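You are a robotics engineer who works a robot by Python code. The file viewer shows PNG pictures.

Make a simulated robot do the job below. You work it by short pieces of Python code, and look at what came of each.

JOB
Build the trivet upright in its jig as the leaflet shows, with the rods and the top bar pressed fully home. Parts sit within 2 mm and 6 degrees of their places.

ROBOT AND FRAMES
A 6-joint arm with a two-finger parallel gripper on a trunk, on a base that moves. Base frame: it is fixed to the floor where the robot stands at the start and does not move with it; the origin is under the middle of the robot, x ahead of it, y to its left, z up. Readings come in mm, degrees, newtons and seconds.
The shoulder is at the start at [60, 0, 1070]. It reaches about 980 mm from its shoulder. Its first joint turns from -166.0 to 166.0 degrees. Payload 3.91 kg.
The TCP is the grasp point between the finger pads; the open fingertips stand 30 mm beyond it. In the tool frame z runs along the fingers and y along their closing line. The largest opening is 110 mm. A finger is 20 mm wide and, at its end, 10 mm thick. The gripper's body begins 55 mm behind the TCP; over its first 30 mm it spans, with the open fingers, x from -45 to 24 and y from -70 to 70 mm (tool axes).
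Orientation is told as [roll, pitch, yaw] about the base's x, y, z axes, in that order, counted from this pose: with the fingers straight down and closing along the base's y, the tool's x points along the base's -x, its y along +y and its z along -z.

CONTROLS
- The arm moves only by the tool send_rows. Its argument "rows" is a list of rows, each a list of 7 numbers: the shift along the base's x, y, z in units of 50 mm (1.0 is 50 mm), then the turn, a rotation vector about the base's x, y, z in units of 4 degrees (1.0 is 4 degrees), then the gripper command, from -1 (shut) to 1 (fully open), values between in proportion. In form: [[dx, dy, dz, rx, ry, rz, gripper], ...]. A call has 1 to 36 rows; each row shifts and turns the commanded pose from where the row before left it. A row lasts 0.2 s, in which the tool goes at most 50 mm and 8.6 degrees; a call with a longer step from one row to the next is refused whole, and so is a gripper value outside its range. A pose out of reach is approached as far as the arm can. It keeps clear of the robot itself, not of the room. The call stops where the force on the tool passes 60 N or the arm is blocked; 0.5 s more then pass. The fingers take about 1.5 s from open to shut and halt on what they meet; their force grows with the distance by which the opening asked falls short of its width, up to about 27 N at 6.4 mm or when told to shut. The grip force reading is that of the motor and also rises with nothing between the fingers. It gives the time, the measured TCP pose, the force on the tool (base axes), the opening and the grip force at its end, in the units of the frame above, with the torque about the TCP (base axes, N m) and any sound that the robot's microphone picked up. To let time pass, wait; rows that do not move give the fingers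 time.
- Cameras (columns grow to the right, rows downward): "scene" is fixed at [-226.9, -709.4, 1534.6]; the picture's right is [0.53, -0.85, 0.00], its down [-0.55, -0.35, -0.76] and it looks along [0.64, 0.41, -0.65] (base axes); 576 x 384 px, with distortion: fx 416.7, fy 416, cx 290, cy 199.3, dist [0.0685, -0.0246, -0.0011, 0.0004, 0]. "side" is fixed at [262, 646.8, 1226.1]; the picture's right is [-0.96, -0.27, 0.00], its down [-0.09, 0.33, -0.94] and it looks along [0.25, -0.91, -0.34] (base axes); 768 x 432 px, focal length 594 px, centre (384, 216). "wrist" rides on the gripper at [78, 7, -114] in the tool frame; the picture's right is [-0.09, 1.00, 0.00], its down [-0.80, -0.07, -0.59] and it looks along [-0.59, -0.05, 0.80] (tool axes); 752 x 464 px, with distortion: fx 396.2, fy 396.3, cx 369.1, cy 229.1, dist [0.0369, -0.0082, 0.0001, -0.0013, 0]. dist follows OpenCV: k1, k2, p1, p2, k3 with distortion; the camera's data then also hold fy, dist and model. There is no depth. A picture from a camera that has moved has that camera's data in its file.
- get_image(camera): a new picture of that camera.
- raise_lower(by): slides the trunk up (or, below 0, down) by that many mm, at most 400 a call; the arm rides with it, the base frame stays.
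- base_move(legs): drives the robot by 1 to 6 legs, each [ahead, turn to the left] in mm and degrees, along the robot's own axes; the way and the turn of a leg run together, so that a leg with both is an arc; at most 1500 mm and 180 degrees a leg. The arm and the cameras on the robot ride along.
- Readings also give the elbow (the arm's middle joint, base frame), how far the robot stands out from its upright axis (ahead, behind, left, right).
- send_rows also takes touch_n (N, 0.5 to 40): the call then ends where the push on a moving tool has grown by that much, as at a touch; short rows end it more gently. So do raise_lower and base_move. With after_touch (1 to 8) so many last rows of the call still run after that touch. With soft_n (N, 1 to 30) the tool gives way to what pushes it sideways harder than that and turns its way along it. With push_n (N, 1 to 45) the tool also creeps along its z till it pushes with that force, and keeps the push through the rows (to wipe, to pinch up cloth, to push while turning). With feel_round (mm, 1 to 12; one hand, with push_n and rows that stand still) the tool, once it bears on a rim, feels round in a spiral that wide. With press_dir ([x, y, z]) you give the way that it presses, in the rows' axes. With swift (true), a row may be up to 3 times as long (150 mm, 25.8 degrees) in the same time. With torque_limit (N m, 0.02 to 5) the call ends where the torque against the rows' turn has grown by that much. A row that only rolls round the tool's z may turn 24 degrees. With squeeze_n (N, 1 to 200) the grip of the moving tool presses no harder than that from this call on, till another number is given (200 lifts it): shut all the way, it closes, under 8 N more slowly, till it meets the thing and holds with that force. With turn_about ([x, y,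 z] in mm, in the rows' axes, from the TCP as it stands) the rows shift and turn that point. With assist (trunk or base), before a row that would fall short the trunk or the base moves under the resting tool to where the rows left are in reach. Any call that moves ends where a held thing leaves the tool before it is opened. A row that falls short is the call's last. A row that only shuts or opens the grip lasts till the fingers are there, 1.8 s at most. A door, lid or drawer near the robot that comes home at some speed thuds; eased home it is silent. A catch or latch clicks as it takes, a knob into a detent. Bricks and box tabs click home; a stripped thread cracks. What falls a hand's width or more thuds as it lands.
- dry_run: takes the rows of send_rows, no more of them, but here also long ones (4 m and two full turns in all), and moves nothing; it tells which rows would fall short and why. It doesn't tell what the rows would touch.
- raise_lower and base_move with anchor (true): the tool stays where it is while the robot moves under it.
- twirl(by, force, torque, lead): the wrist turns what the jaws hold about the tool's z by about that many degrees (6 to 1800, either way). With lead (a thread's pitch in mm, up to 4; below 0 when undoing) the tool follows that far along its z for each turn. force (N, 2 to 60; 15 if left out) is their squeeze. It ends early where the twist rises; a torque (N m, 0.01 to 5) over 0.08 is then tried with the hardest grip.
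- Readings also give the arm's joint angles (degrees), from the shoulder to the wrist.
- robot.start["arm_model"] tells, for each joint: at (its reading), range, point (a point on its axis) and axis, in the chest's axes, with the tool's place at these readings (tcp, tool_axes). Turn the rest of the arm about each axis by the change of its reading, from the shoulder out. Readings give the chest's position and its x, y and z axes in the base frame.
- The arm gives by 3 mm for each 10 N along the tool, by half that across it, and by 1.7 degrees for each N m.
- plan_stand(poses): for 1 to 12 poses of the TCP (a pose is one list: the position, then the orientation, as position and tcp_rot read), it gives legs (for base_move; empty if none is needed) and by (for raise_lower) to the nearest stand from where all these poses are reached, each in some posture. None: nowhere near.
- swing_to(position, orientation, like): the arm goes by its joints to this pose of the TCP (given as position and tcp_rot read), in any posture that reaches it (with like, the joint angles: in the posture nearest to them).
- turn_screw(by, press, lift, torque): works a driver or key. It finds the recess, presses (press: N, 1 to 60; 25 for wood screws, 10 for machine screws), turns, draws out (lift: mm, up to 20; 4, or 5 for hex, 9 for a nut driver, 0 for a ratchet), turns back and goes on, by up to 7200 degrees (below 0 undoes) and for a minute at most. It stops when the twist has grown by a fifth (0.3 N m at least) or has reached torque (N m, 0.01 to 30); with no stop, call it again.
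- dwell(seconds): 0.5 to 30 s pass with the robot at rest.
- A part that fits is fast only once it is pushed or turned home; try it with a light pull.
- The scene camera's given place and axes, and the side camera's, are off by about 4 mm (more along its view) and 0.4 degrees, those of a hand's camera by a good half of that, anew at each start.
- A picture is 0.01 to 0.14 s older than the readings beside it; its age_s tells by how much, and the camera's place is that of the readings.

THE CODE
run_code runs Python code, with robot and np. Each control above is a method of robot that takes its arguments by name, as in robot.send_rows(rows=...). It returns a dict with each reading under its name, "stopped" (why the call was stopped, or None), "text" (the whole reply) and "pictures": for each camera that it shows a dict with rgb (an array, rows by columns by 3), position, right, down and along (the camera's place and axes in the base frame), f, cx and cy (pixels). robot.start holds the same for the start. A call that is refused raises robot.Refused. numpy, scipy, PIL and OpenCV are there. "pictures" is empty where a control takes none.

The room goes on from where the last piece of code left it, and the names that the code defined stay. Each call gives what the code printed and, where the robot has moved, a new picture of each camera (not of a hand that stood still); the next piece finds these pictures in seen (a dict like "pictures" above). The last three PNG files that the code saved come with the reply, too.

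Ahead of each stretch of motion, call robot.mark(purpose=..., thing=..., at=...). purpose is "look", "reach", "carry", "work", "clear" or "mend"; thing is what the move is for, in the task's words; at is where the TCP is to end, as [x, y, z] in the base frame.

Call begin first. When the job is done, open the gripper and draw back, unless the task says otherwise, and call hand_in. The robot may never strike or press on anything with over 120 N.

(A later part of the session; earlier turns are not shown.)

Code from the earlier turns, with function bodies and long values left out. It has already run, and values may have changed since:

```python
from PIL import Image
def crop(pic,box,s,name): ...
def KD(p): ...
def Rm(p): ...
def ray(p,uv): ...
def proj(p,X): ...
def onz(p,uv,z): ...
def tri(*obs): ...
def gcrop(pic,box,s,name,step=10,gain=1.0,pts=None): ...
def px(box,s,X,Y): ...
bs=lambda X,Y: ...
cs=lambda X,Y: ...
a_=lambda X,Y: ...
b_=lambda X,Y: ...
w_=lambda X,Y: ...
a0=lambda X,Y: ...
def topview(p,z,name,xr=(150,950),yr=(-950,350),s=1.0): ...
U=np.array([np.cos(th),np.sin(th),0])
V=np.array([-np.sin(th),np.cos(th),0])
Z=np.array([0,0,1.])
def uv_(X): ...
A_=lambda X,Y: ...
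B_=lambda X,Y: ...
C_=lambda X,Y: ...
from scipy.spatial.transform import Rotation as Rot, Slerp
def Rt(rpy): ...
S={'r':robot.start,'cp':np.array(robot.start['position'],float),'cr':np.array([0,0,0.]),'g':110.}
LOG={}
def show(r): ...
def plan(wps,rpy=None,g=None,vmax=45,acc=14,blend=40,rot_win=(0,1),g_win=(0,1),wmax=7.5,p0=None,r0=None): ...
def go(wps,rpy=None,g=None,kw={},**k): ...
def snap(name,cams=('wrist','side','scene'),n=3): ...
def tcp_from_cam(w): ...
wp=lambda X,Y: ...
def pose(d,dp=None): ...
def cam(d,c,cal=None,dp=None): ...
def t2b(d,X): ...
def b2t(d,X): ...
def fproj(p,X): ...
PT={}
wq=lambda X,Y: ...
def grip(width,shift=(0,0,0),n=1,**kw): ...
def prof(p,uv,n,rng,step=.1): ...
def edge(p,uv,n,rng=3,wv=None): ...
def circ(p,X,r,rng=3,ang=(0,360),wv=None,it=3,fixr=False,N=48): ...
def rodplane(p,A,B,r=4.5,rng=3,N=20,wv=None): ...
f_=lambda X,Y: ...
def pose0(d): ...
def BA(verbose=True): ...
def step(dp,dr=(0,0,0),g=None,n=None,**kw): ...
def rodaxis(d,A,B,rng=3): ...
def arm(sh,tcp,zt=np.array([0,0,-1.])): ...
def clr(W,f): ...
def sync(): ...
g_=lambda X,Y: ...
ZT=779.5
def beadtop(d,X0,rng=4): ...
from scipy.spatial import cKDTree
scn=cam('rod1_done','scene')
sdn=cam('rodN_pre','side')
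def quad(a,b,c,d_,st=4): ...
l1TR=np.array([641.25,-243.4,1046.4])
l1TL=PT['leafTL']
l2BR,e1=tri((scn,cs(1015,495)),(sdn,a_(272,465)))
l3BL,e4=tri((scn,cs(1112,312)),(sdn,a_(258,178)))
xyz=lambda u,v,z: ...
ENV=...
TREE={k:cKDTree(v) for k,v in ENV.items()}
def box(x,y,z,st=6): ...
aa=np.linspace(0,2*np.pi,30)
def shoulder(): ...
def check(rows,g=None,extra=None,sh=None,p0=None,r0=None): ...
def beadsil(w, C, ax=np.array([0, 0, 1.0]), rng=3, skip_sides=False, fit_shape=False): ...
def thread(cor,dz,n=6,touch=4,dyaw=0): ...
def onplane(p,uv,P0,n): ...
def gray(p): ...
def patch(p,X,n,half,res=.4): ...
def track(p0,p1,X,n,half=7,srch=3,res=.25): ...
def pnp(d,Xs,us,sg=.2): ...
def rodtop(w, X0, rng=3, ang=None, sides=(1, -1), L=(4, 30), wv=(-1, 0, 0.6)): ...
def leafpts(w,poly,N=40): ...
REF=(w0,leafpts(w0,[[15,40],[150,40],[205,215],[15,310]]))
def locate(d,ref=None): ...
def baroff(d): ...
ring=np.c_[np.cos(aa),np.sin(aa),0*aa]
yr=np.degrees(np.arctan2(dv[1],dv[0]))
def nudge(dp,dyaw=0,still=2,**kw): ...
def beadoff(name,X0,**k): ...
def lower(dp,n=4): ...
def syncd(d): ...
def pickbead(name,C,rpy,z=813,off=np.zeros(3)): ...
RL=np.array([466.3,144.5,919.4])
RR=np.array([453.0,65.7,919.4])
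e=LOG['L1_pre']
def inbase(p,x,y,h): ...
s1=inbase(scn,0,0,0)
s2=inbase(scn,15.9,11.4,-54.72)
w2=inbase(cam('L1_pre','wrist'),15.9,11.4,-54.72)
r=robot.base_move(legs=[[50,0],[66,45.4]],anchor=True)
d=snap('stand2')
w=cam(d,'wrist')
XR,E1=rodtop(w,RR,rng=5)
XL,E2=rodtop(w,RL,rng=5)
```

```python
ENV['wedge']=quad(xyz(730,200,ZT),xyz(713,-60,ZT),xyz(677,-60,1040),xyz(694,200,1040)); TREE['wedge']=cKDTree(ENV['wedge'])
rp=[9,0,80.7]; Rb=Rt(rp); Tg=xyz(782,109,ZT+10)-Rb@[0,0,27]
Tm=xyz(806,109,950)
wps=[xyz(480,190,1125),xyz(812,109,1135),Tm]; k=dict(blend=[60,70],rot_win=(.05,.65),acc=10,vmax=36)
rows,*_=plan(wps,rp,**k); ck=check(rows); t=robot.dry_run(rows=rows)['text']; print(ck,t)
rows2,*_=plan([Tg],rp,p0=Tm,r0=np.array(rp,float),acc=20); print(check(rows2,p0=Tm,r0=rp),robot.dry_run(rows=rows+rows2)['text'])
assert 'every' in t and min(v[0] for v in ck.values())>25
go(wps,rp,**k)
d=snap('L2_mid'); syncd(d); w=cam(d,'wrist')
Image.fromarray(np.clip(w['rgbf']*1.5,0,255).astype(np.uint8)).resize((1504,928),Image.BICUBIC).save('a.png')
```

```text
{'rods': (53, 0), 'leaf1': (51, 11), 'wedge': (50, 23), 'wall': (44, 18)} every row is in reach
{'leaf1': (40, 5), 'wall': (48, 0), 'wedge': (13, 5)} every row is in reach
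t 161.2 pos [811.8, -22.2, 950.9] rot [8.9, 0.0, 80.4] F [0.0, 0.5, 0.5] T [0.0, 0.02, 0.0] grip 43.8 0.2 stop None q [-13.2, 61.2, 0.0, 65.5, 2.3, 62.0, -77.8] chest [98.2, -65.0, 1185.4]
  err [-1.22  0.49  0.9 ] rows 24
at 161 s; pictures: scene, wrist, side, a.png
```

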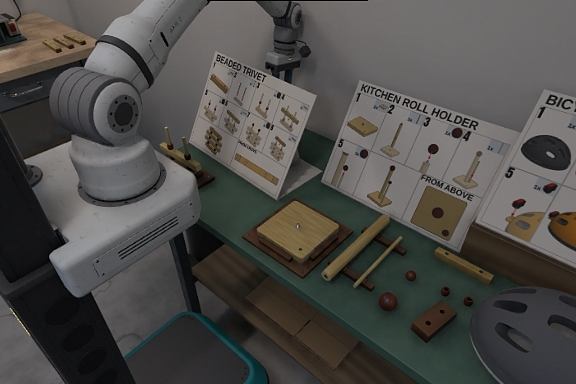

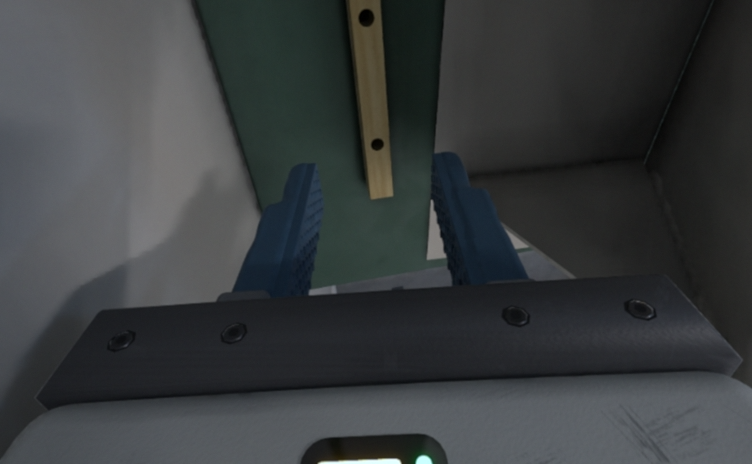

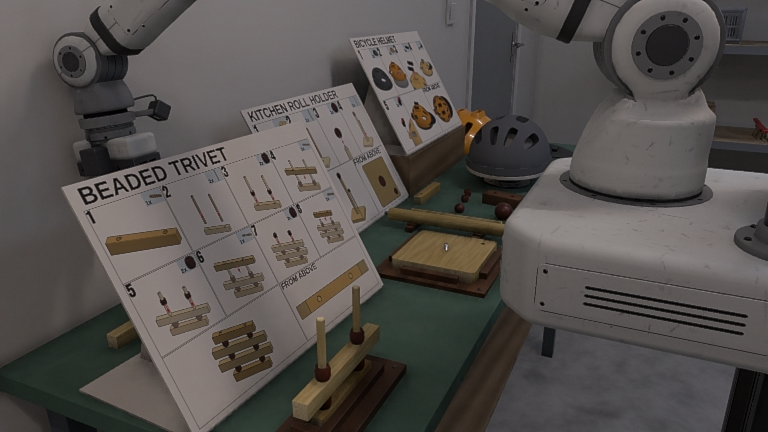

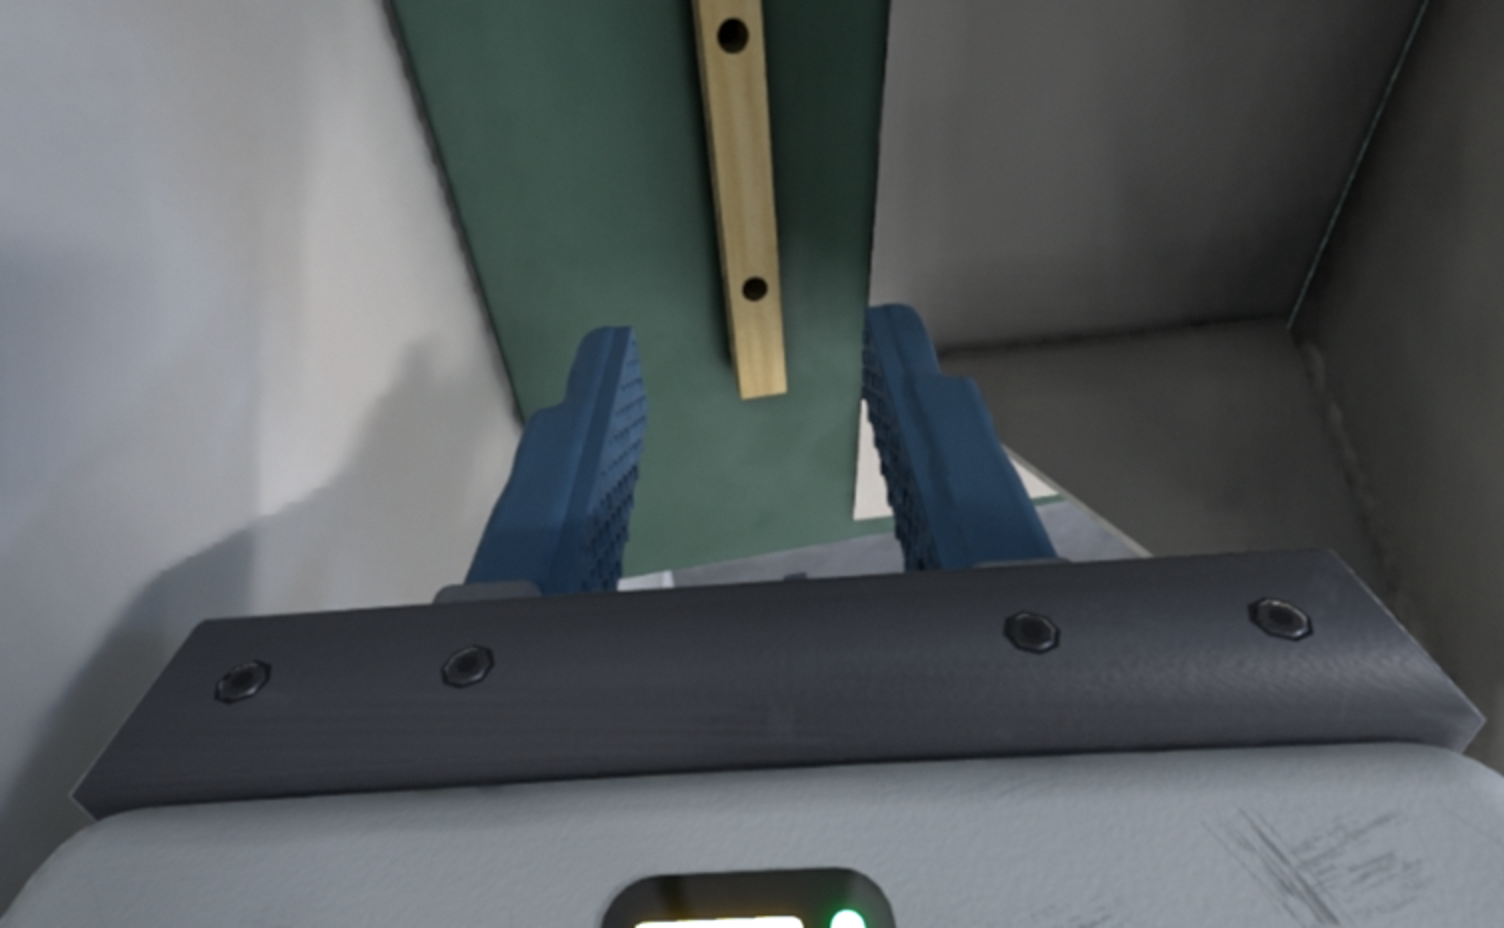

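```python
hs=[circ(w,onz(w,q,ZT+20),4.65,3,wv=(1,1,1)) for q in ((377.2,144.2),(366.2,17.5))]; print([h[:3] for h in hs])
Lc=(hs[0][0]+hs[1][0])/2; dv=hs[0][0]-hs[1][0]; yw=np.degrees(np.arctan2(dv[1],dv[0])); print(Lc,uv_(Lc),yw,np.linalg.norm(dv))
print('gusset',uv_(onz(w,(472,177),ZT+2)),uv_(onz(w,(644,159),ZT+2)))
ENV['wedge']=np.r_[quad(xyz(730,196,ZT),xyz(548,208,ZT),xyz(693,198,1040),xyz(694,198,1040)),quad(xyz(714,-53,ZT),xyz(532,-41,ZT),xyz(676,-51,1040),xyz(677,-51,1040))]; TREE['wedge']=cKDTree(ENV['wedge'])
p,R=pose(d); a=arm(shoulder(),p,R[:,2]); s=cam(d,'side'); ax=a[1]+np.outer(np.linspace(0,200,11),a[2]); nn=np.cross(a[2],a[1]-s['position']); nn/=np.linalg.norm(nn)
gcrop(s,(30,0,330,210),4,'a.png',gain=1.8,pts=fproj(s,np.r_[ax,ax+40*nn,ax-40*nn,np.linspace(l1TL,l1TR,12)]))
for t in (0,2,4,6):
    rp=[t,0,yw]; Tg=Lc-[0,0,10]-Rt(rp)@[0,0,27]
    rows2,*_=plan([Tg+[0,0,50]+3*U,Tg],rp,acc=10); print(t,check(rows2,40))
```

```text
[(array([796.47,  21.25, 799.5 ]), np.float64(4.4887505505151735), np.float64(0.03054896280036834)), (array([783.44, -57.48, 799.5 ]), np.float64(4.5850129015310115), np.float64(0.02702560338999538))]
[789.95 -18.12 799.5 ] [782.5  109.78 799.5 ] 80.60789507631546 79.79971775288553
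gusset [702.69 200.08 781.5 ] [548.38 210.35 781.5 ]
0 {'leaf1': (23, 7), 'wall': (49, 0), 'wedge': (42, 7)}
2 {'leaf1': (28, 7), 'wall': (49, 0), 'wedge': (42, 7)}
4 {'leaf1': (32, 7), 'wall': (49, 0), 'wedge': (42, 7)}
6 {'leaf1': (36, 7), 'wall': (49, 0), 'wedge': (42, 6)}
at 161 s; pictures: a.png
```

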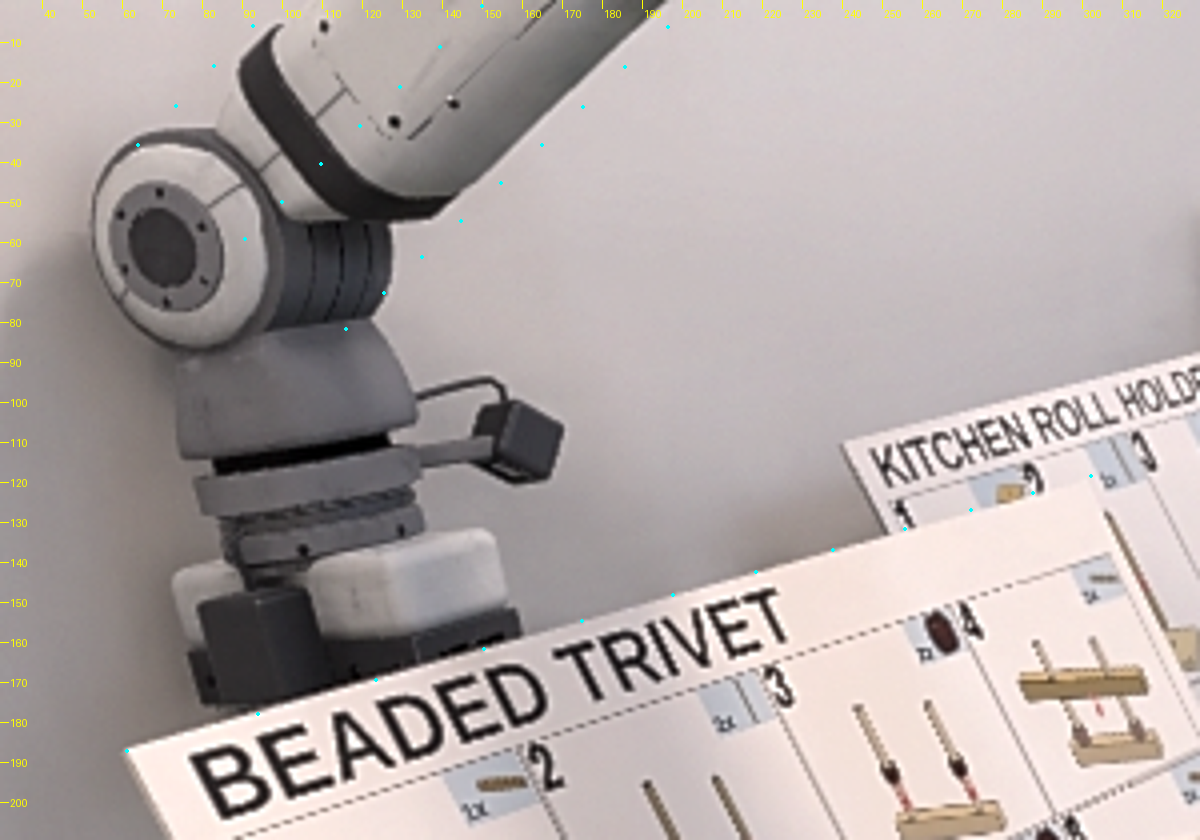

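```python
Tg=np.r_[Lc[:2],816.5]
robot.mark(purpose='reach',thing='second long bar',at=list(Tg))
r=go([Tg+[0,0,50]+2*U,Tg],[0,0,yw],acc=6,vmax=22,rot_win=(0,.85))
d=snap('L2_at',('wrist',)); syncd(d); w=cam(d,'wrist')
h2=[circ(w,h[0],4.65,6,wv=(1,1,1)) for h in hs]; HT=b2t(d,[h[0] for h in h2]); print(HT,[h[1:3] for h in h2])
assert not r['stopped'] and abs(HT[:,1].mean())<3 and abs(HT[:,0].mean())<4
r=grip(0)
d=snap('L2_grip',('wrist','side')); syncd(d); print(pose0(d)); w=cam(d,'wrist')
h2=[circ(w,t2b(d,h*[1,0,1])*[1,1,0]+[0,0,ZT+20],4.65,5,wv=(1,1,1)) for h in HT]; HT=b2t(d,[h[0] for h in h2]); print(HT,np.linalg.norm(HT[0]-HT[1]),[h[1:3] for h in h2])
```

```text
t 163.6 pos [791.8, -18.7, 814.9] rot [0.2, -0.3, 80.7] F [-1.1, 0.1, -0.8] T [0.01, 0.01, 0.02] grip 43.8 0.2 stop None q [-14.2, 68.7, 0.0, 74.6, 0.6, 36.9, -76.3] chest [98.1, -64.9, 1185.4]
  err [ 1.85 -0.58 -1.6 ] rows 10
[[-39.94   1.52  15.96]
 [ 40.01   1.67  15.54]] [(np.float64(4.640174966551309), np.float64(0.022643240295888045)), (np.float64(4.726014907865705), np.float64(0.018281419914628394))]
t 164.6 pos [791.8, -18.5, 815.2] rot [0.2, 0.0, 80.7] F [-0.1, 0.4, 0.0] T [0.03, 0.01, 0.02] grip 16.9 27.1 stop None q [-14.3, 68.6, 0.0, 74.7, 0.0, 36.8, -75.7] chest [98.2, -65.1, 1185.4]
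(array([791.85, -18.92, 815.28]), array([ 0.13,  0.05, 80.72]))
[[-40.34   0.09  15.75]
 [ 39.55   0.02  15.81]] 79.88355945317147 [(np.float64(4.622300941843534), np.float64(0.033051964331621164)), (np.float64(4.731827702824786), np.float64(0.020397335299854547))]
at 165 s; pictures: scene, wrist, side
```

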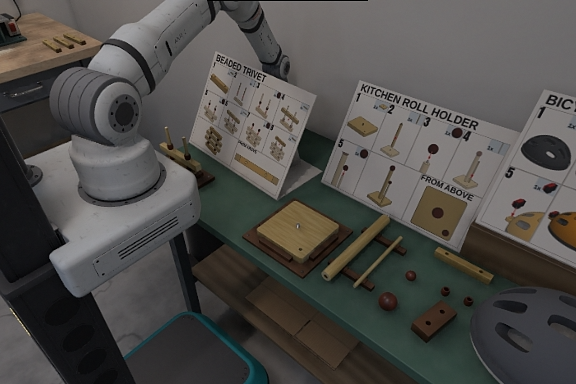

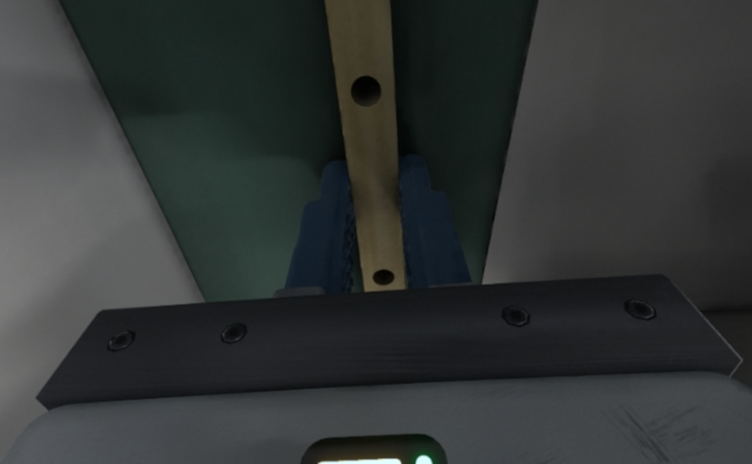

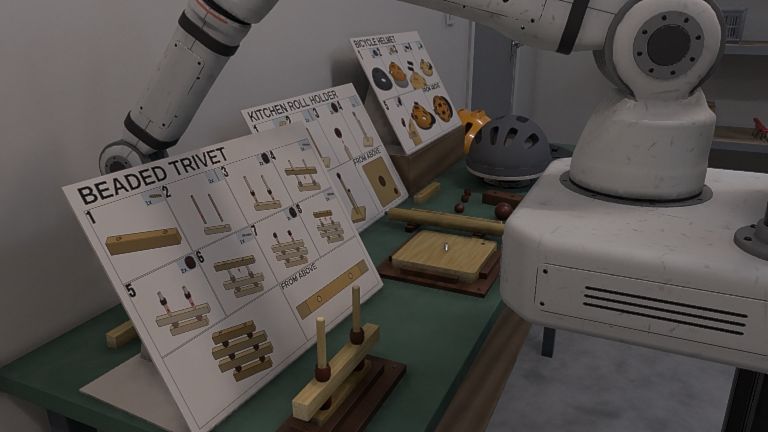

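```python
RC=(RL+RR)/2; T=np.r_[(RC+42*U)[:2],971+114]
wps=[xyz(803,110,900),xyz(803,110,1140),xyz(560,160,1135),T]; k=dict(blend=[30,70,60],acc=9,vmax=38)
rows,*_=plan(wps,[0,0,80.5],**k); ck=check(rows,17,box((-86,85),(-9,9),(16,36))); t=robot.dry_run(rows=rows)['text']; print(ck,t)
assert 'every' in t and min(v[0] for v in ck.values())>20
robot.mark(purpose='carry',thing='second long bar',at=[RC[0],RC[1],901])
r=go(wps,[0,0,80.5],**k); assert not r['stopped']
r=robot.raise_lower(by=-114); S['r']=r; show(r)
d=snap('L2_near',('wrist','side'),n=4); syncd(d); print(pose0(d)); w=cam(d,'wrist')
h2=[circ(w,t2b(d,h),4.65,3,wv=(1,1,1)) for h in HT]; print(b2t(d,[h[0] for h in h2]),[h[1:3] for h in h2])
gcrop(w,(300,0,560,300),4,'a.png',gain=1.4,pts=fproj(w,[RL,RR]))
```

```text
{'leaf1': (25, 0), 'wall': (67, 8), 'wedge': (42, 0)} every row is in reach
t 169.2 pos [499.5, 96.5, 1085.1] rot [0.2, 0.0, 80.7] F [-0.2, -0.4, 0.0] T [0.03, -0.01, 0.02] grip 16.9 26.6 stop None q [-35.7, 13.8, 0.0, 129.4, 0.1, 36.9, -54.4] chest [97.9, -65.0, 1185.4]
  err [-1.6  -1.81  0.1 ] rows 21
t 171.2 pos [499.5, 96.5, 973.7] rot [0.1, 0.0, 80.7] F [-0.4, -0.7, 0.3] T [0.0, 0.04, -0.01] grip 16.9 27.1 stop None q [-35.7, 13.7, 0.0, 129.3, 0.1, 37.1, -54.4] chest [97.5, -63.8, 1071.3]
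(array([500.62,  96.69, 972.97]), array([ 0.07, -0.01, 80.7 ]))
[[-40.34   0.05  15.75]
 [ 39.6    0.01  15.81]] [(np.float64(4.653905238188774), np.float64(0.023618358598900713)), (np.float64(4.765231457029177), np.float64(0.020876945745488484))]
at 171 s; pictures: scene, wrist, side, a.png
```

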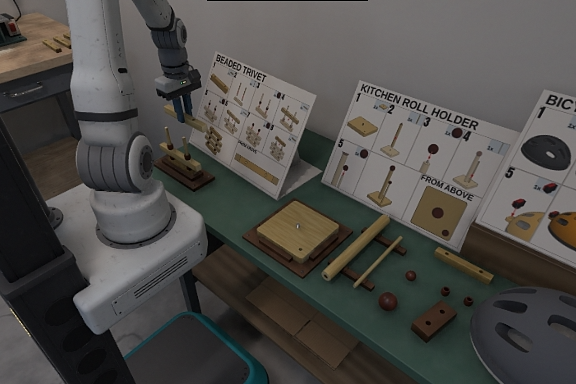

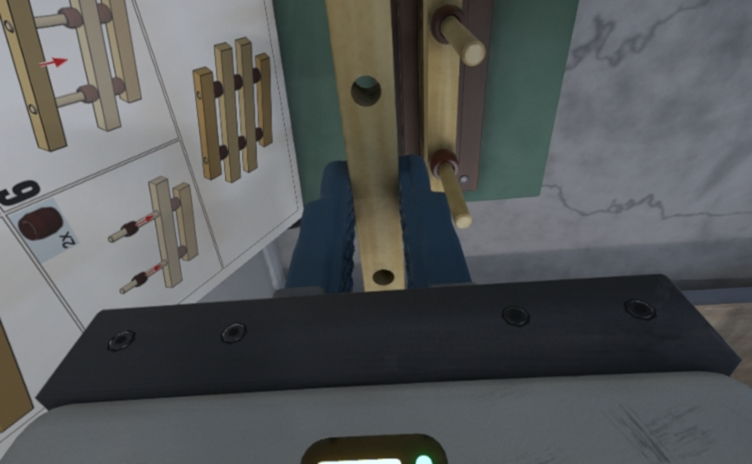

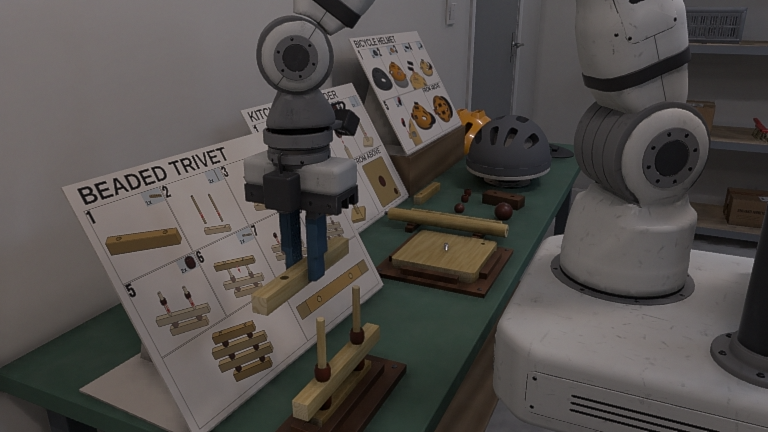

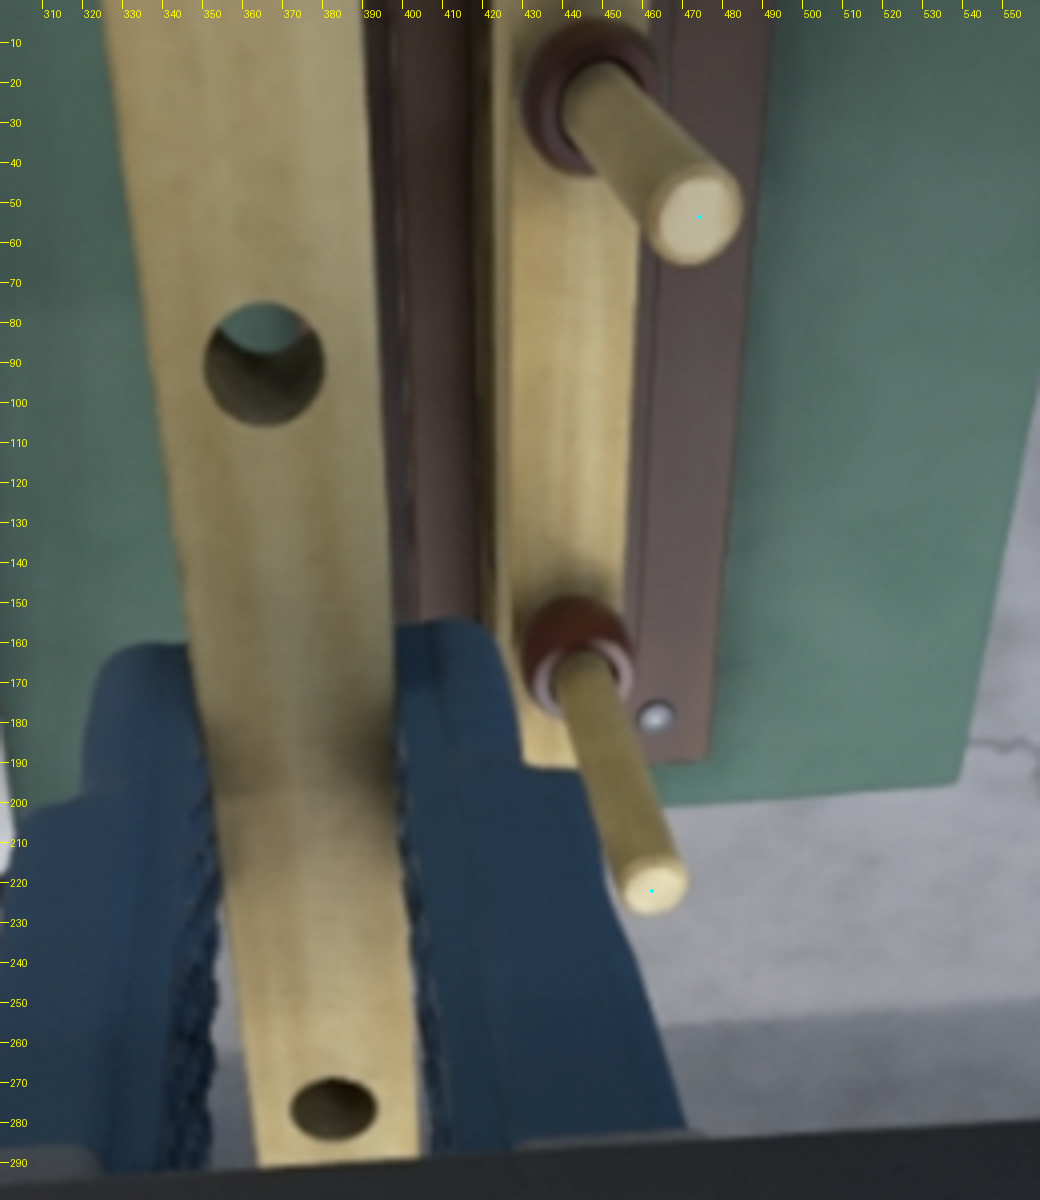

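```python
def rodsref(d0,poly,XL0,XR0):
    global XL,XR,yr,REF
    d0['dp']=np.zeros(6); XL,XR=XL0,XR0
    for it in range(2):
        w0=cam(d0,'wrist'); XR,E1=rodtop(w0,XR,wv=(-1,-1,0),rng=2.5,L=(3,12)); XL,E2=rodtop(w0,XL,wv=(-1,0,1),rng=2.5,L=(3,10))
        dv=XL-XR; L=np.linalg.norm(dv)
        if it==0: d0['dp'][2]=np.clip((80/L-1)*168*.8,-1.5,1.5)
    yr=np.degrees(np.arctan2(dv[1],dv[0])); print('dz',d0['dp'][2],'len',L,'dir',yr); assert abs(L-80)<.4 and abs(yr-80.5)<.8
    REF=(w0,leafpts(w0,poly,60)); return np.r_[E1,E2]
E=rodsref(LOG['L2_near'],[[100,15],[270,15],[295,210],[170,285],[100,285]],RL,RR)
gcrop(cam('L2_near','wrist'),(430,20,510,240),4,'b.png',gain=1.4,pts=E)
HT=np.array([[-40.4,.06,15.88],[39.58,.01,15.92]])
yaw=yr-.04; T=(XL+XR)/2-Rt([0,0,yaw])@HT.mean(0)+[0,0,25.5]; print(T)
go([T+[0,0,10],T],[0,0,yaw],acc=5,blend=9)
d=snap('L2_over',('wrist','side'),n=4); print(pose0(d)); locate(d); off,dy=baroff(d); w=cam(d,'wrist'); s=cam(d,'side')
gcrop(w,(335,55,400,120),10,'a.png',gain=1.4,pts=fproj(w,XR+4.5*ring-[0,0,1]))
```

```text
rodtop [453.35  65.64 919.4 ] 4.53 0.09
 rodtop [466.23 144.58 919.4 ] 4.51 0.11
 rodtop [453.34  65.65 919.4 ] 4.53 0.09
 rodtop [466.23 144.6  919.4 ] 4.51 0.11
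dz 0.02588064909940471 len 79.99826928143905 dir 80.73207686560464
[459.75 104.71 960.8 ]
t 172.9 pos [458.8, 105.0, 959.2] rot [0.2, 0.0, 80.7] F [0.0, -1.5, -0.9] T [0.01, -0.05, -0.03] grip 16.9 27.2 stop None q [-40.0, 11.8, 0.0, 135.2, 0.1, 33.1, -50.1] chest [97.4, -63.8, 1071.2]
  err [-0.95  0.29 -1.6 ] rows 7
(array([459.57, 105.37, 958.95]), array([ 0.1 , -0.  , 80.73]))
 pnp [-1.31  0.29  0.88 -0.02  0.06 -0.01] sd [0.18 0.22 0.19 0.05 0.07 0.05] res 0.05454310095505832 40
off [ 1.6  -0.95 -4.53] uv [ 1.73 -0.68] dyaw -0.021918074200840465 arm err [-1.5   0.95 -0.97]
at 173 s; pictures: scene, wrist, side, b.png, a.png
```

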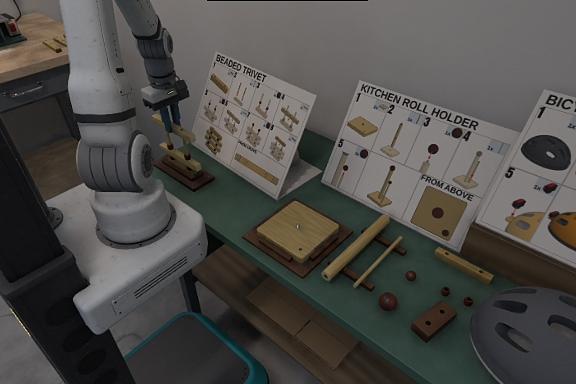

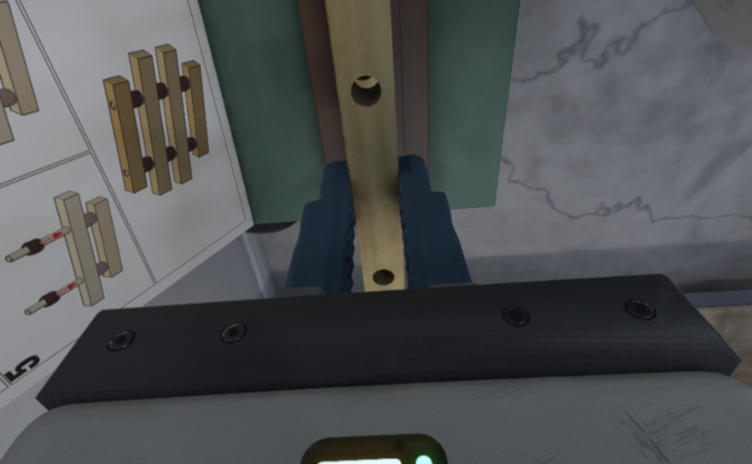

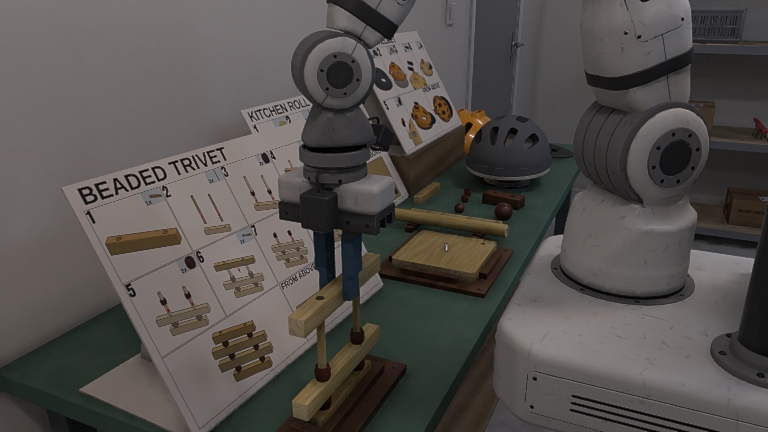

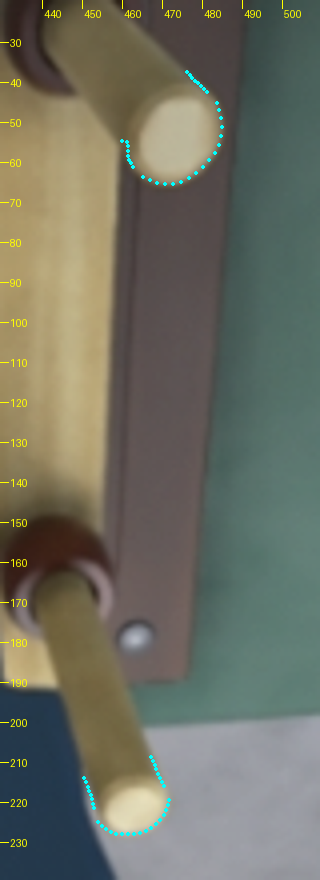

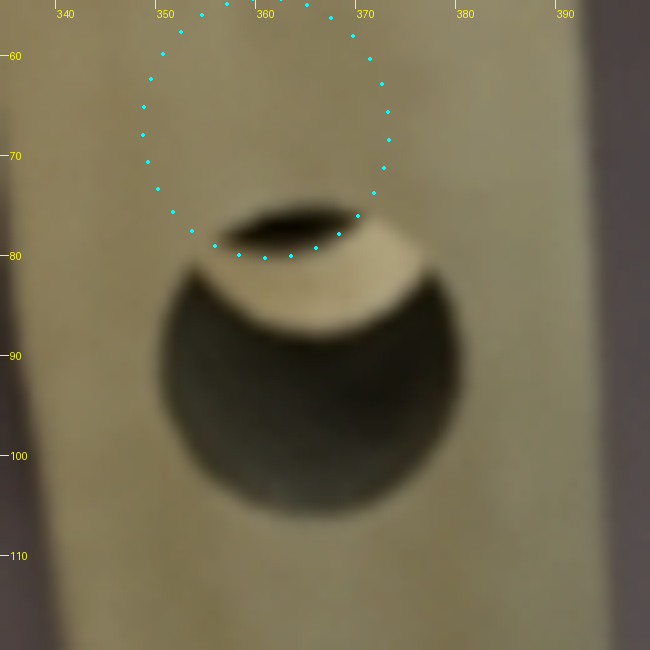

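```python
nudge(np.r_[off[:2]*.8,-2],0,still=1)
d=snap('L2_over2',('wrist','side'),n=3); locate(d); off,dy=baroff(d)
if np.linalg.norm(off[:2])<1.1:
    r=thread(off[:2]*.7,11,n=5,touch=5)
    d=snap('L2_on',('wrist','side'),n=3); locate(d); off,dy=baroff(d)
w=cam(d,'wrist'); gcrop(w,(335,55,400,120),8,'a.png',gain=1.8,pts=fproj(w,XR+4.5*ring-[0,0,1]))
```

```text
t 173.5 pos [459.7, 104.3, 955.6] rot [0.2, 0.0, 80.7] F [0.5, -0.3, 0.0] T [0.02, 0.03, 0.0] grip 16.9 27.0 stop None q [-39.8, 12.3, 0.0, 135.2, 0.2, 32.7, -50.3] chest [97.5, -63.8, 1071.2]
 pnp [-0.36  0.78  1.37 -0.03  0.01 -0.01] sd [0.16 0.21 0.17 0.05 0.06 0.05] res 0.03830726868918077 39
off [-0.11 -0.43 -2.01] uv [-0.04 -0.44] dyaw -0.01902925741300976 arm err [-1.03  1.19 -1.49]
t 174.9 pos [462.0, 104.1, 946.3] rot [0.2, 0.0, 80.7] F [0.3, -0.2, 0.0] T [0.02, 0.0, -0.02] grip 16.9 27.0 stop None q [-39.7, 13.7, 0.0, 135.5, 0.2, 31.0, -50.4] chest [97.5, -63.8, 1071.2]
 pnp [-1.09  1.08  0.47 -0.04  0.03 -0.01] sd [0.17 0.22 0.18 0.06 0.07 0.05] res 0.04866686979568158 36
off [-0.74  0.04  8.09] uv [-0.74 -0.08] dyaw -0.015392839994774477 arm err [-0.33  1.03 -0.59]
at 175 s; pictures: scene, wrist, side, a.png
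```

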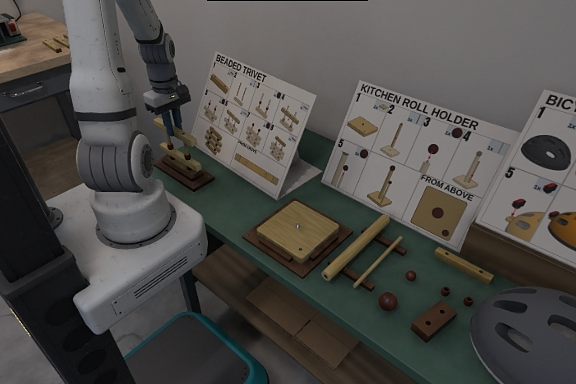

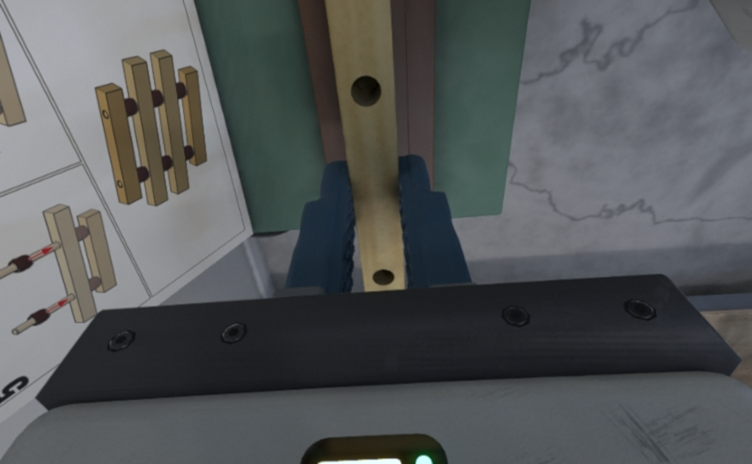

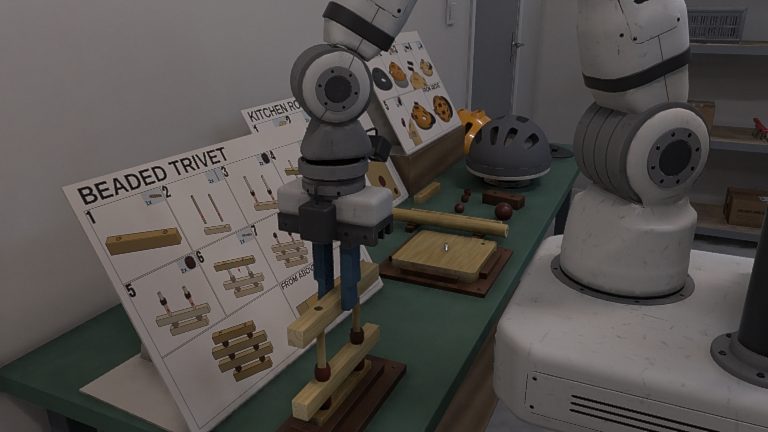

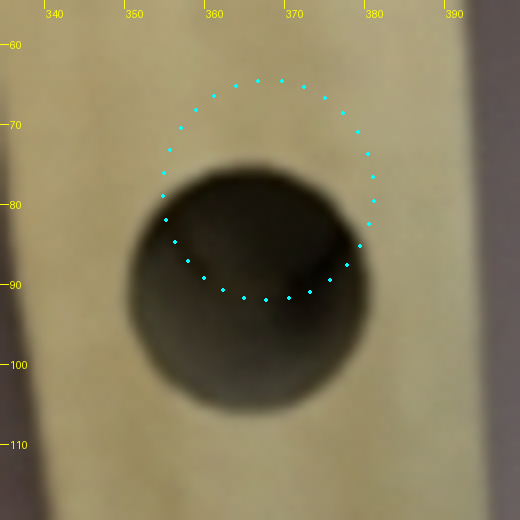

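```python
r=thread([-.6,0],48,n=10,touch=6)
d=snap('L2_down',('wrist','side','scene'),n=2); print(pose0(d)); syncd(d)
Hm=ENV['helmet'].reshape(40,160,3)[::5,::4].reshape(-1,3)
gcrop(cam(d,'side'),(440,100,570,200),8,'a.png',gain=1.8,pts=fproj(cam(d,'side'),Hm))
gcrop(cam(d,'scene'),(440,270,576,384),8,'b.png',gain=1.8,pts=fproj(cam(d,'scene'),Hm))
w=cam('rodF_pre','wrist'); gcrop(w,(80,100,480,330),3,'c.png',gain=1.8,step=20,pts=fproj(w,Hm))
```

```text
t 177.3 pos [459.0, 103.1, 898.6] rot [0.1, -0.1, 80.7] F [0.3, 0.8, -0.2] T [0.03, -0.03, 0.0] grip 16.9 27.1 stop None q [-39.7, 20.4, 0.0, 137.2, 0.3, 22.5, -50.6] chest [97.3, -63.7, 1071.2]
(array([459.25, 103.24, 898.87]), array([ 0.1 , -0.1 , 80.71]))
at 177 s; pictures: scene, wrist, side, a.png, b.png, c.png
```

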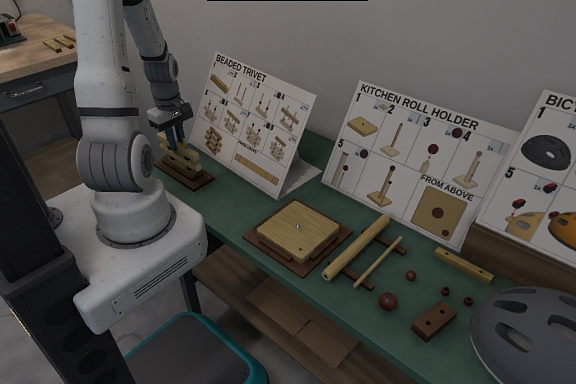

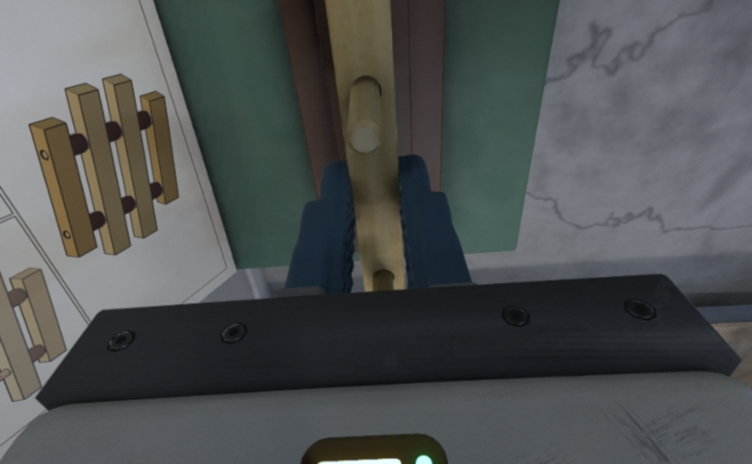

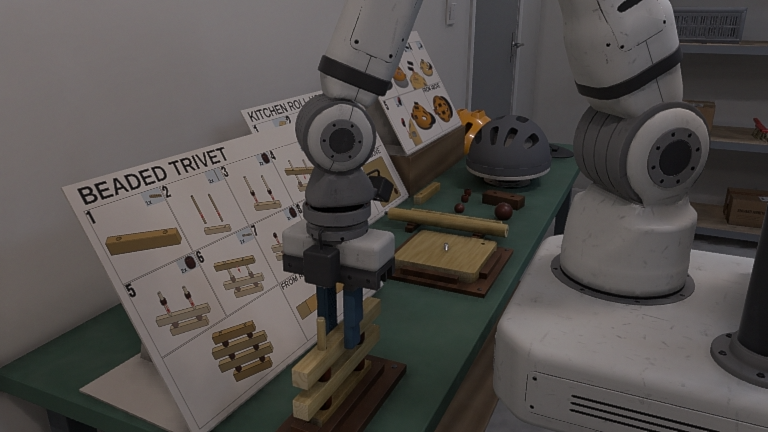

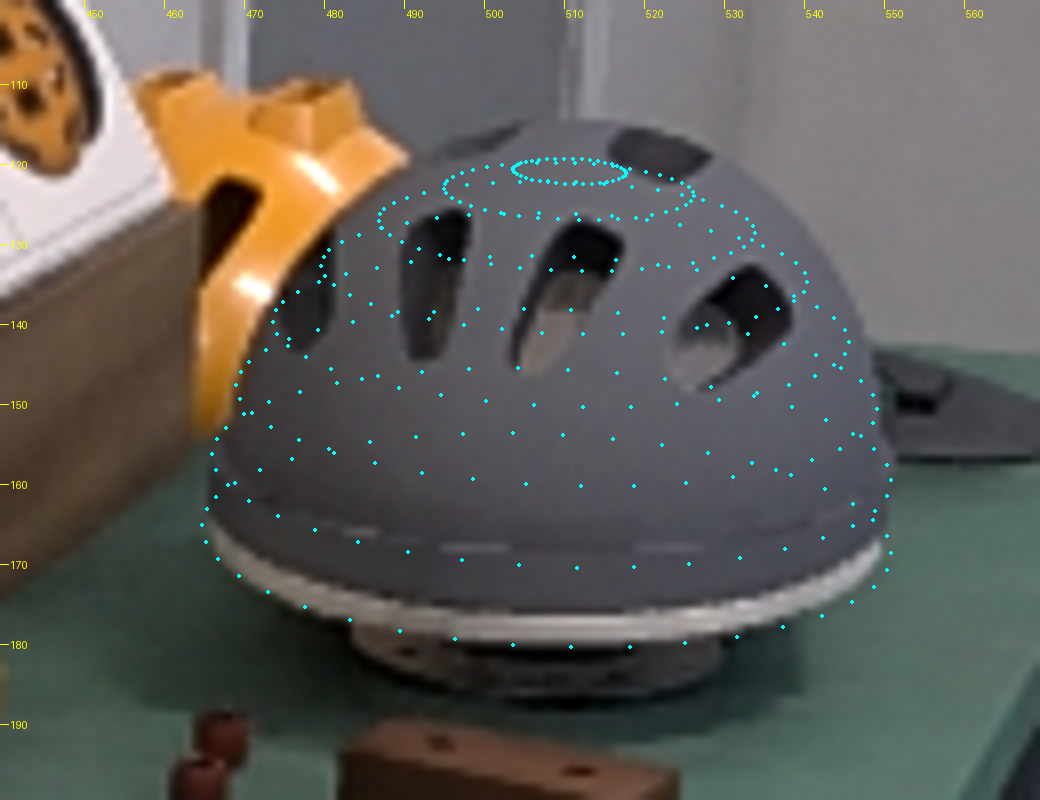

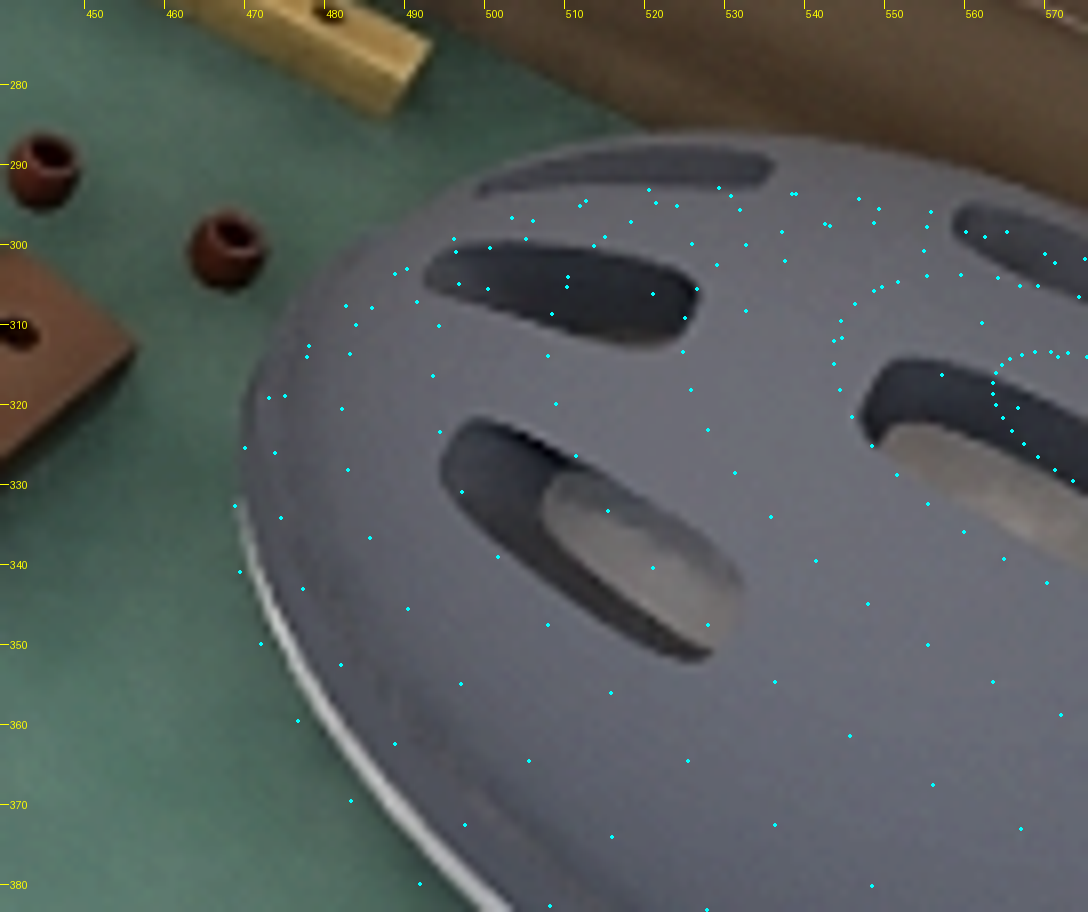

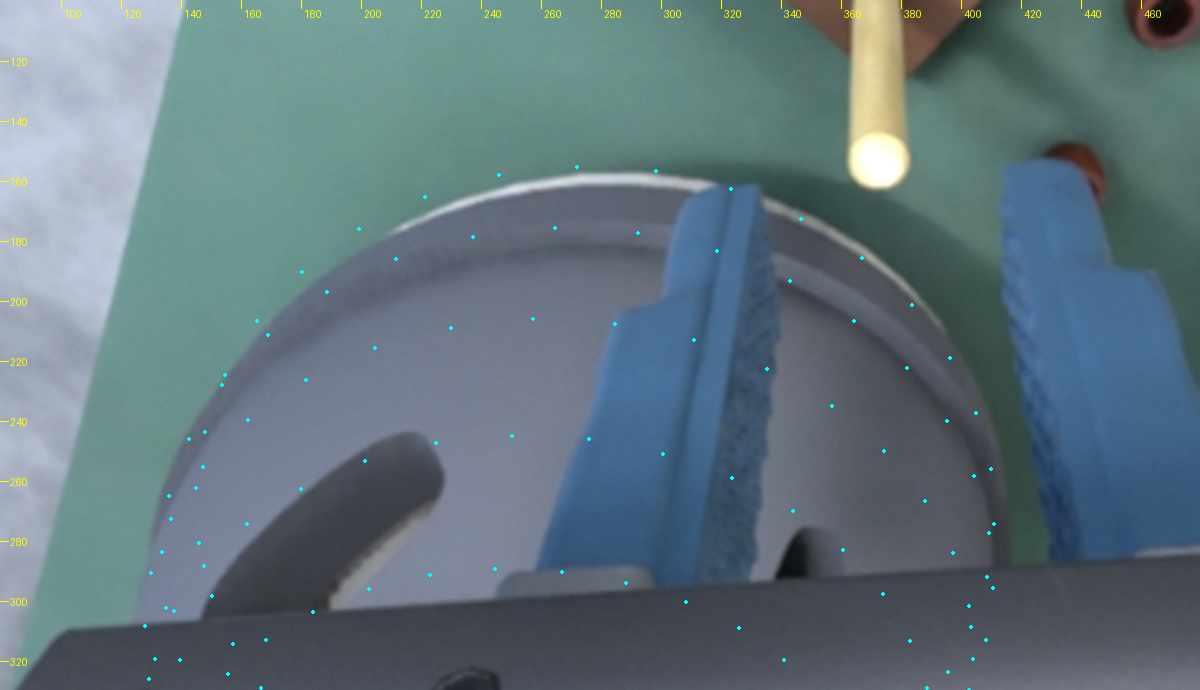

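```python
hc=np.array([348,-892,0.])
def hel(ph,tt): return hc+np.outer((108*np.cos(ph)*np.cos(np.maximum(tt,0))).ravel(),U)+np.outer((135*np.sin(ph)*np.cos(np.maximum(tt,0))).ravel(),V)+np.outer((832+122*np.sin(tt)).ravel(),Z)
ph,tt=np.meshgrid(np.linspace(0,2*np.pi,200),np.linspace(-.1,np.pi/2,50)); ENV['helmet']=hel(ph,tt); TREE['helmet']=cKDTree(ENV['helmet'])
ENV['holder']=quad(PT['hA'],PT['hB'],PT['hD'],PT['hC'],3); TREE['holder']=cKDTree(ENV['holder'])
HB=np.r_[box((-24,24),(-70,70),(-102,-55),5),box((-45,-24),(-20,20),(-100,-55),5),box((62,108),(-15,25),(-150,-104)),np.array([[37*np.cos(a),37*np.sin(a),z] for a in aa for z in np.arange(-180,-100,8)])]
Hm=ENV['helmet'].reshape(50,200,3)[::4,::4].reshape(-1,3)
gcrop(cam(d,'scene'),(440,270,576,384),6,'b.png',gain=1.8,pts=fproj(cam(d,'scene'),Hm))
w=cam('rodF_pre','wrist')
th_=[circ(w,onz(w,q,ZT+20),4.0,3,wv=(1,1,1)) for q in ((619,119.5),(533.5,204))]; print([h[:3] for h in th_])
TC=(th_[0][0]+th_[1][0])/2; dv=th_[0][0]-th_[1][0]; ty=np.degrees(np.arctan2(dv[1],dv[0])); print(TC,uv_(TC),ty,np.linalg.norm(dv))
gcrop(w,(470,40,752,300),4,'a.png',gain=2.2,step=20,pts=fproj(w,np.r_[np.linspace(xyz(670,-588,ZT),xyz(670,-750,ZT),9),np.linspace(xyz(670,-588,882),xyz(670,-750,882),9),[l3BL,l2BR]]))
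for n in ('bead5','bead6'):
  for pt in (0,-10,-15):
    o=[]
    for yw in (-130,-115,-99,-85,-64,-30,-9,20,45,65,80):
        ck=check([[0,0,0,0,0,0,0]],32,p0=PT[n]-Rt([0,pt,yw])@[0,0,25.5],r0=[0,pt,yw]); m=min(ck,key=lambda k:ck[k][0]); o.append((yw,ck[m][0],m[:3]))
    print(n,pt,o)
for rl in (0,-10,-15,-20,-25,-30,-35,-45):
    ck=check([[0,0,0,0,0,0,0]],32,p0=TC-[0,0,10]-Rt([rl,0,ty])@[0,0,27],r0=[rl,0,ty]); print('top roll',rl,ck)
```

```text
[(array([ 529.15, -664.8 ,  799.5 ]), np.float64(4.039767788263445), np.float64(0.038478624806976836)), (array([ 515.4 , -743.54,  799.5 ]), np.float64(3.994645481941834), np.float64(0.016351320035904227))]
[ 522.28 -704.17  799.5 ] [ 629.21 -610.52  799.5 ] 80.09207690277805 79.93180094141876
bead5 0 [(-130, 15, 'hol'), (-115, 9, 'hol'), (-99, 10, 'hol'), (-85, 10, 'hol'), (-64, 10, 'hol'), (-30, 18, 'hel'), (-9, 14, 'hel'), (20, 27, 'hel'), (45, 12, 'hel'), (65, 9, 'hel'), (80, 7, 'hel')]
bead5 -10 [(-130, 17, 'hol'), (-115, 11, 'hol'), (-99, 10, 'hol'), (-85, 10, 'hol'), (-64, 7, 'hol'), (-30, 18, 'hel'), (-9, 10, 'hel'), (20, 14, 'hel'), (45, 1, 'hel'), (65, 1, 'hel'), (80, 0, 'hel')]
bead5 -15 [(-130, 18, 'hol'), (-115, 12, 'hol'), (-99, 9, 'hol'), (-85, 10, 'hol'), (-64, 7, 'hol'), (-30, 18, 'hol'), (-9, 8, 'hel'), (20, 8, 'hel'), (45, 1, 'hel'), (65, 1, 'hel'), (80, 0, 'hel')]
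bead6 0 [(-130, 2, 'hel'), (-115, 2, 'hel'), (-99, 1, 'hel'), (-85, 1, 'hel'), (-64, 1, 'hel'), (-30, 1, 'hel'), (-9, 0, 'hel'), (20, 1, 'hel'), (45, 1, 'hel'), (65, 1, 'hel'), (80, 1, 'hel')]
bead6 -10 [(-130, 17, 'hel'), (-115, 16, 'hel'), (-99, 13, 'hel'), (-85, 8, 'hel'), (-64, 1, 'hel'), (-30, 1, 'hel'), (-9, 1, 'hel'), (20, 1, 'hel'), (45, 0, 'hel'), (65, 1, 'hel'), (80, 0, 'hel')]
bead6 -15 [(-130, 24, 'hol'), (-115, 24, 'hel'), (-99, 20, 'hel'), (-85, 15, 'hel'), (-64, 1, 'hel'), (-30, 0, 'hel'), (-9, 1, 'hel'), (20, 1, 'hel'), (45, 0, 'hel'), (65, 1, 'hel'), (80, 0, 'hel')]
top roll 0 {'leaf2': (17, 0), 'leaf3': (2, 0), 'block': (1, 0), 'helmet': (60, 0), 'holder': (92, 0)}
top roll -10 {'leaf2': (19, 0), 'leaf3': (1, 0), 'block': (2, 0), 'helmet': (42, 0), 'holder': (73, 0)}
top roll -15 {'leaf2': (20, 0), 'leaf3': (5, 0), 'block': (4, 0), 'helmet': (32, 0), 'holder': (64, 0)}
top roll -20 {'leaf2': (21, 0), 'leaf3': (14, 0), 'block': (9, 0), 'helmet': (23, 0), 'holder': (55, 0)}
top roll -25 {'leaf2': (23, 0), 'leaf3': (23, 0), 'block': (12, 0), 'helmet': (14, 0), 'holder': (46, 0)}
top roll -30 {'leaf2': (24, 0), 'leaf3': (32, 0), 'block': (13, 0), 'helmet': (6, 0), 'holder': (37, 0)}
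top roll -35 {'leaf2': (26, 0), 'leaf3': (41, 0), 'block': (14, 0), 'helmet': (1, 0), 'holder': (30, 0)}
top roll -45 {'leaf2': (30, 0), 'leaf3': (59, 0), 'block': (17, 0), 'helmet': (1, 0), 'holder': (13, 0)}
at 177 s; pictures: b.png, a.png
```

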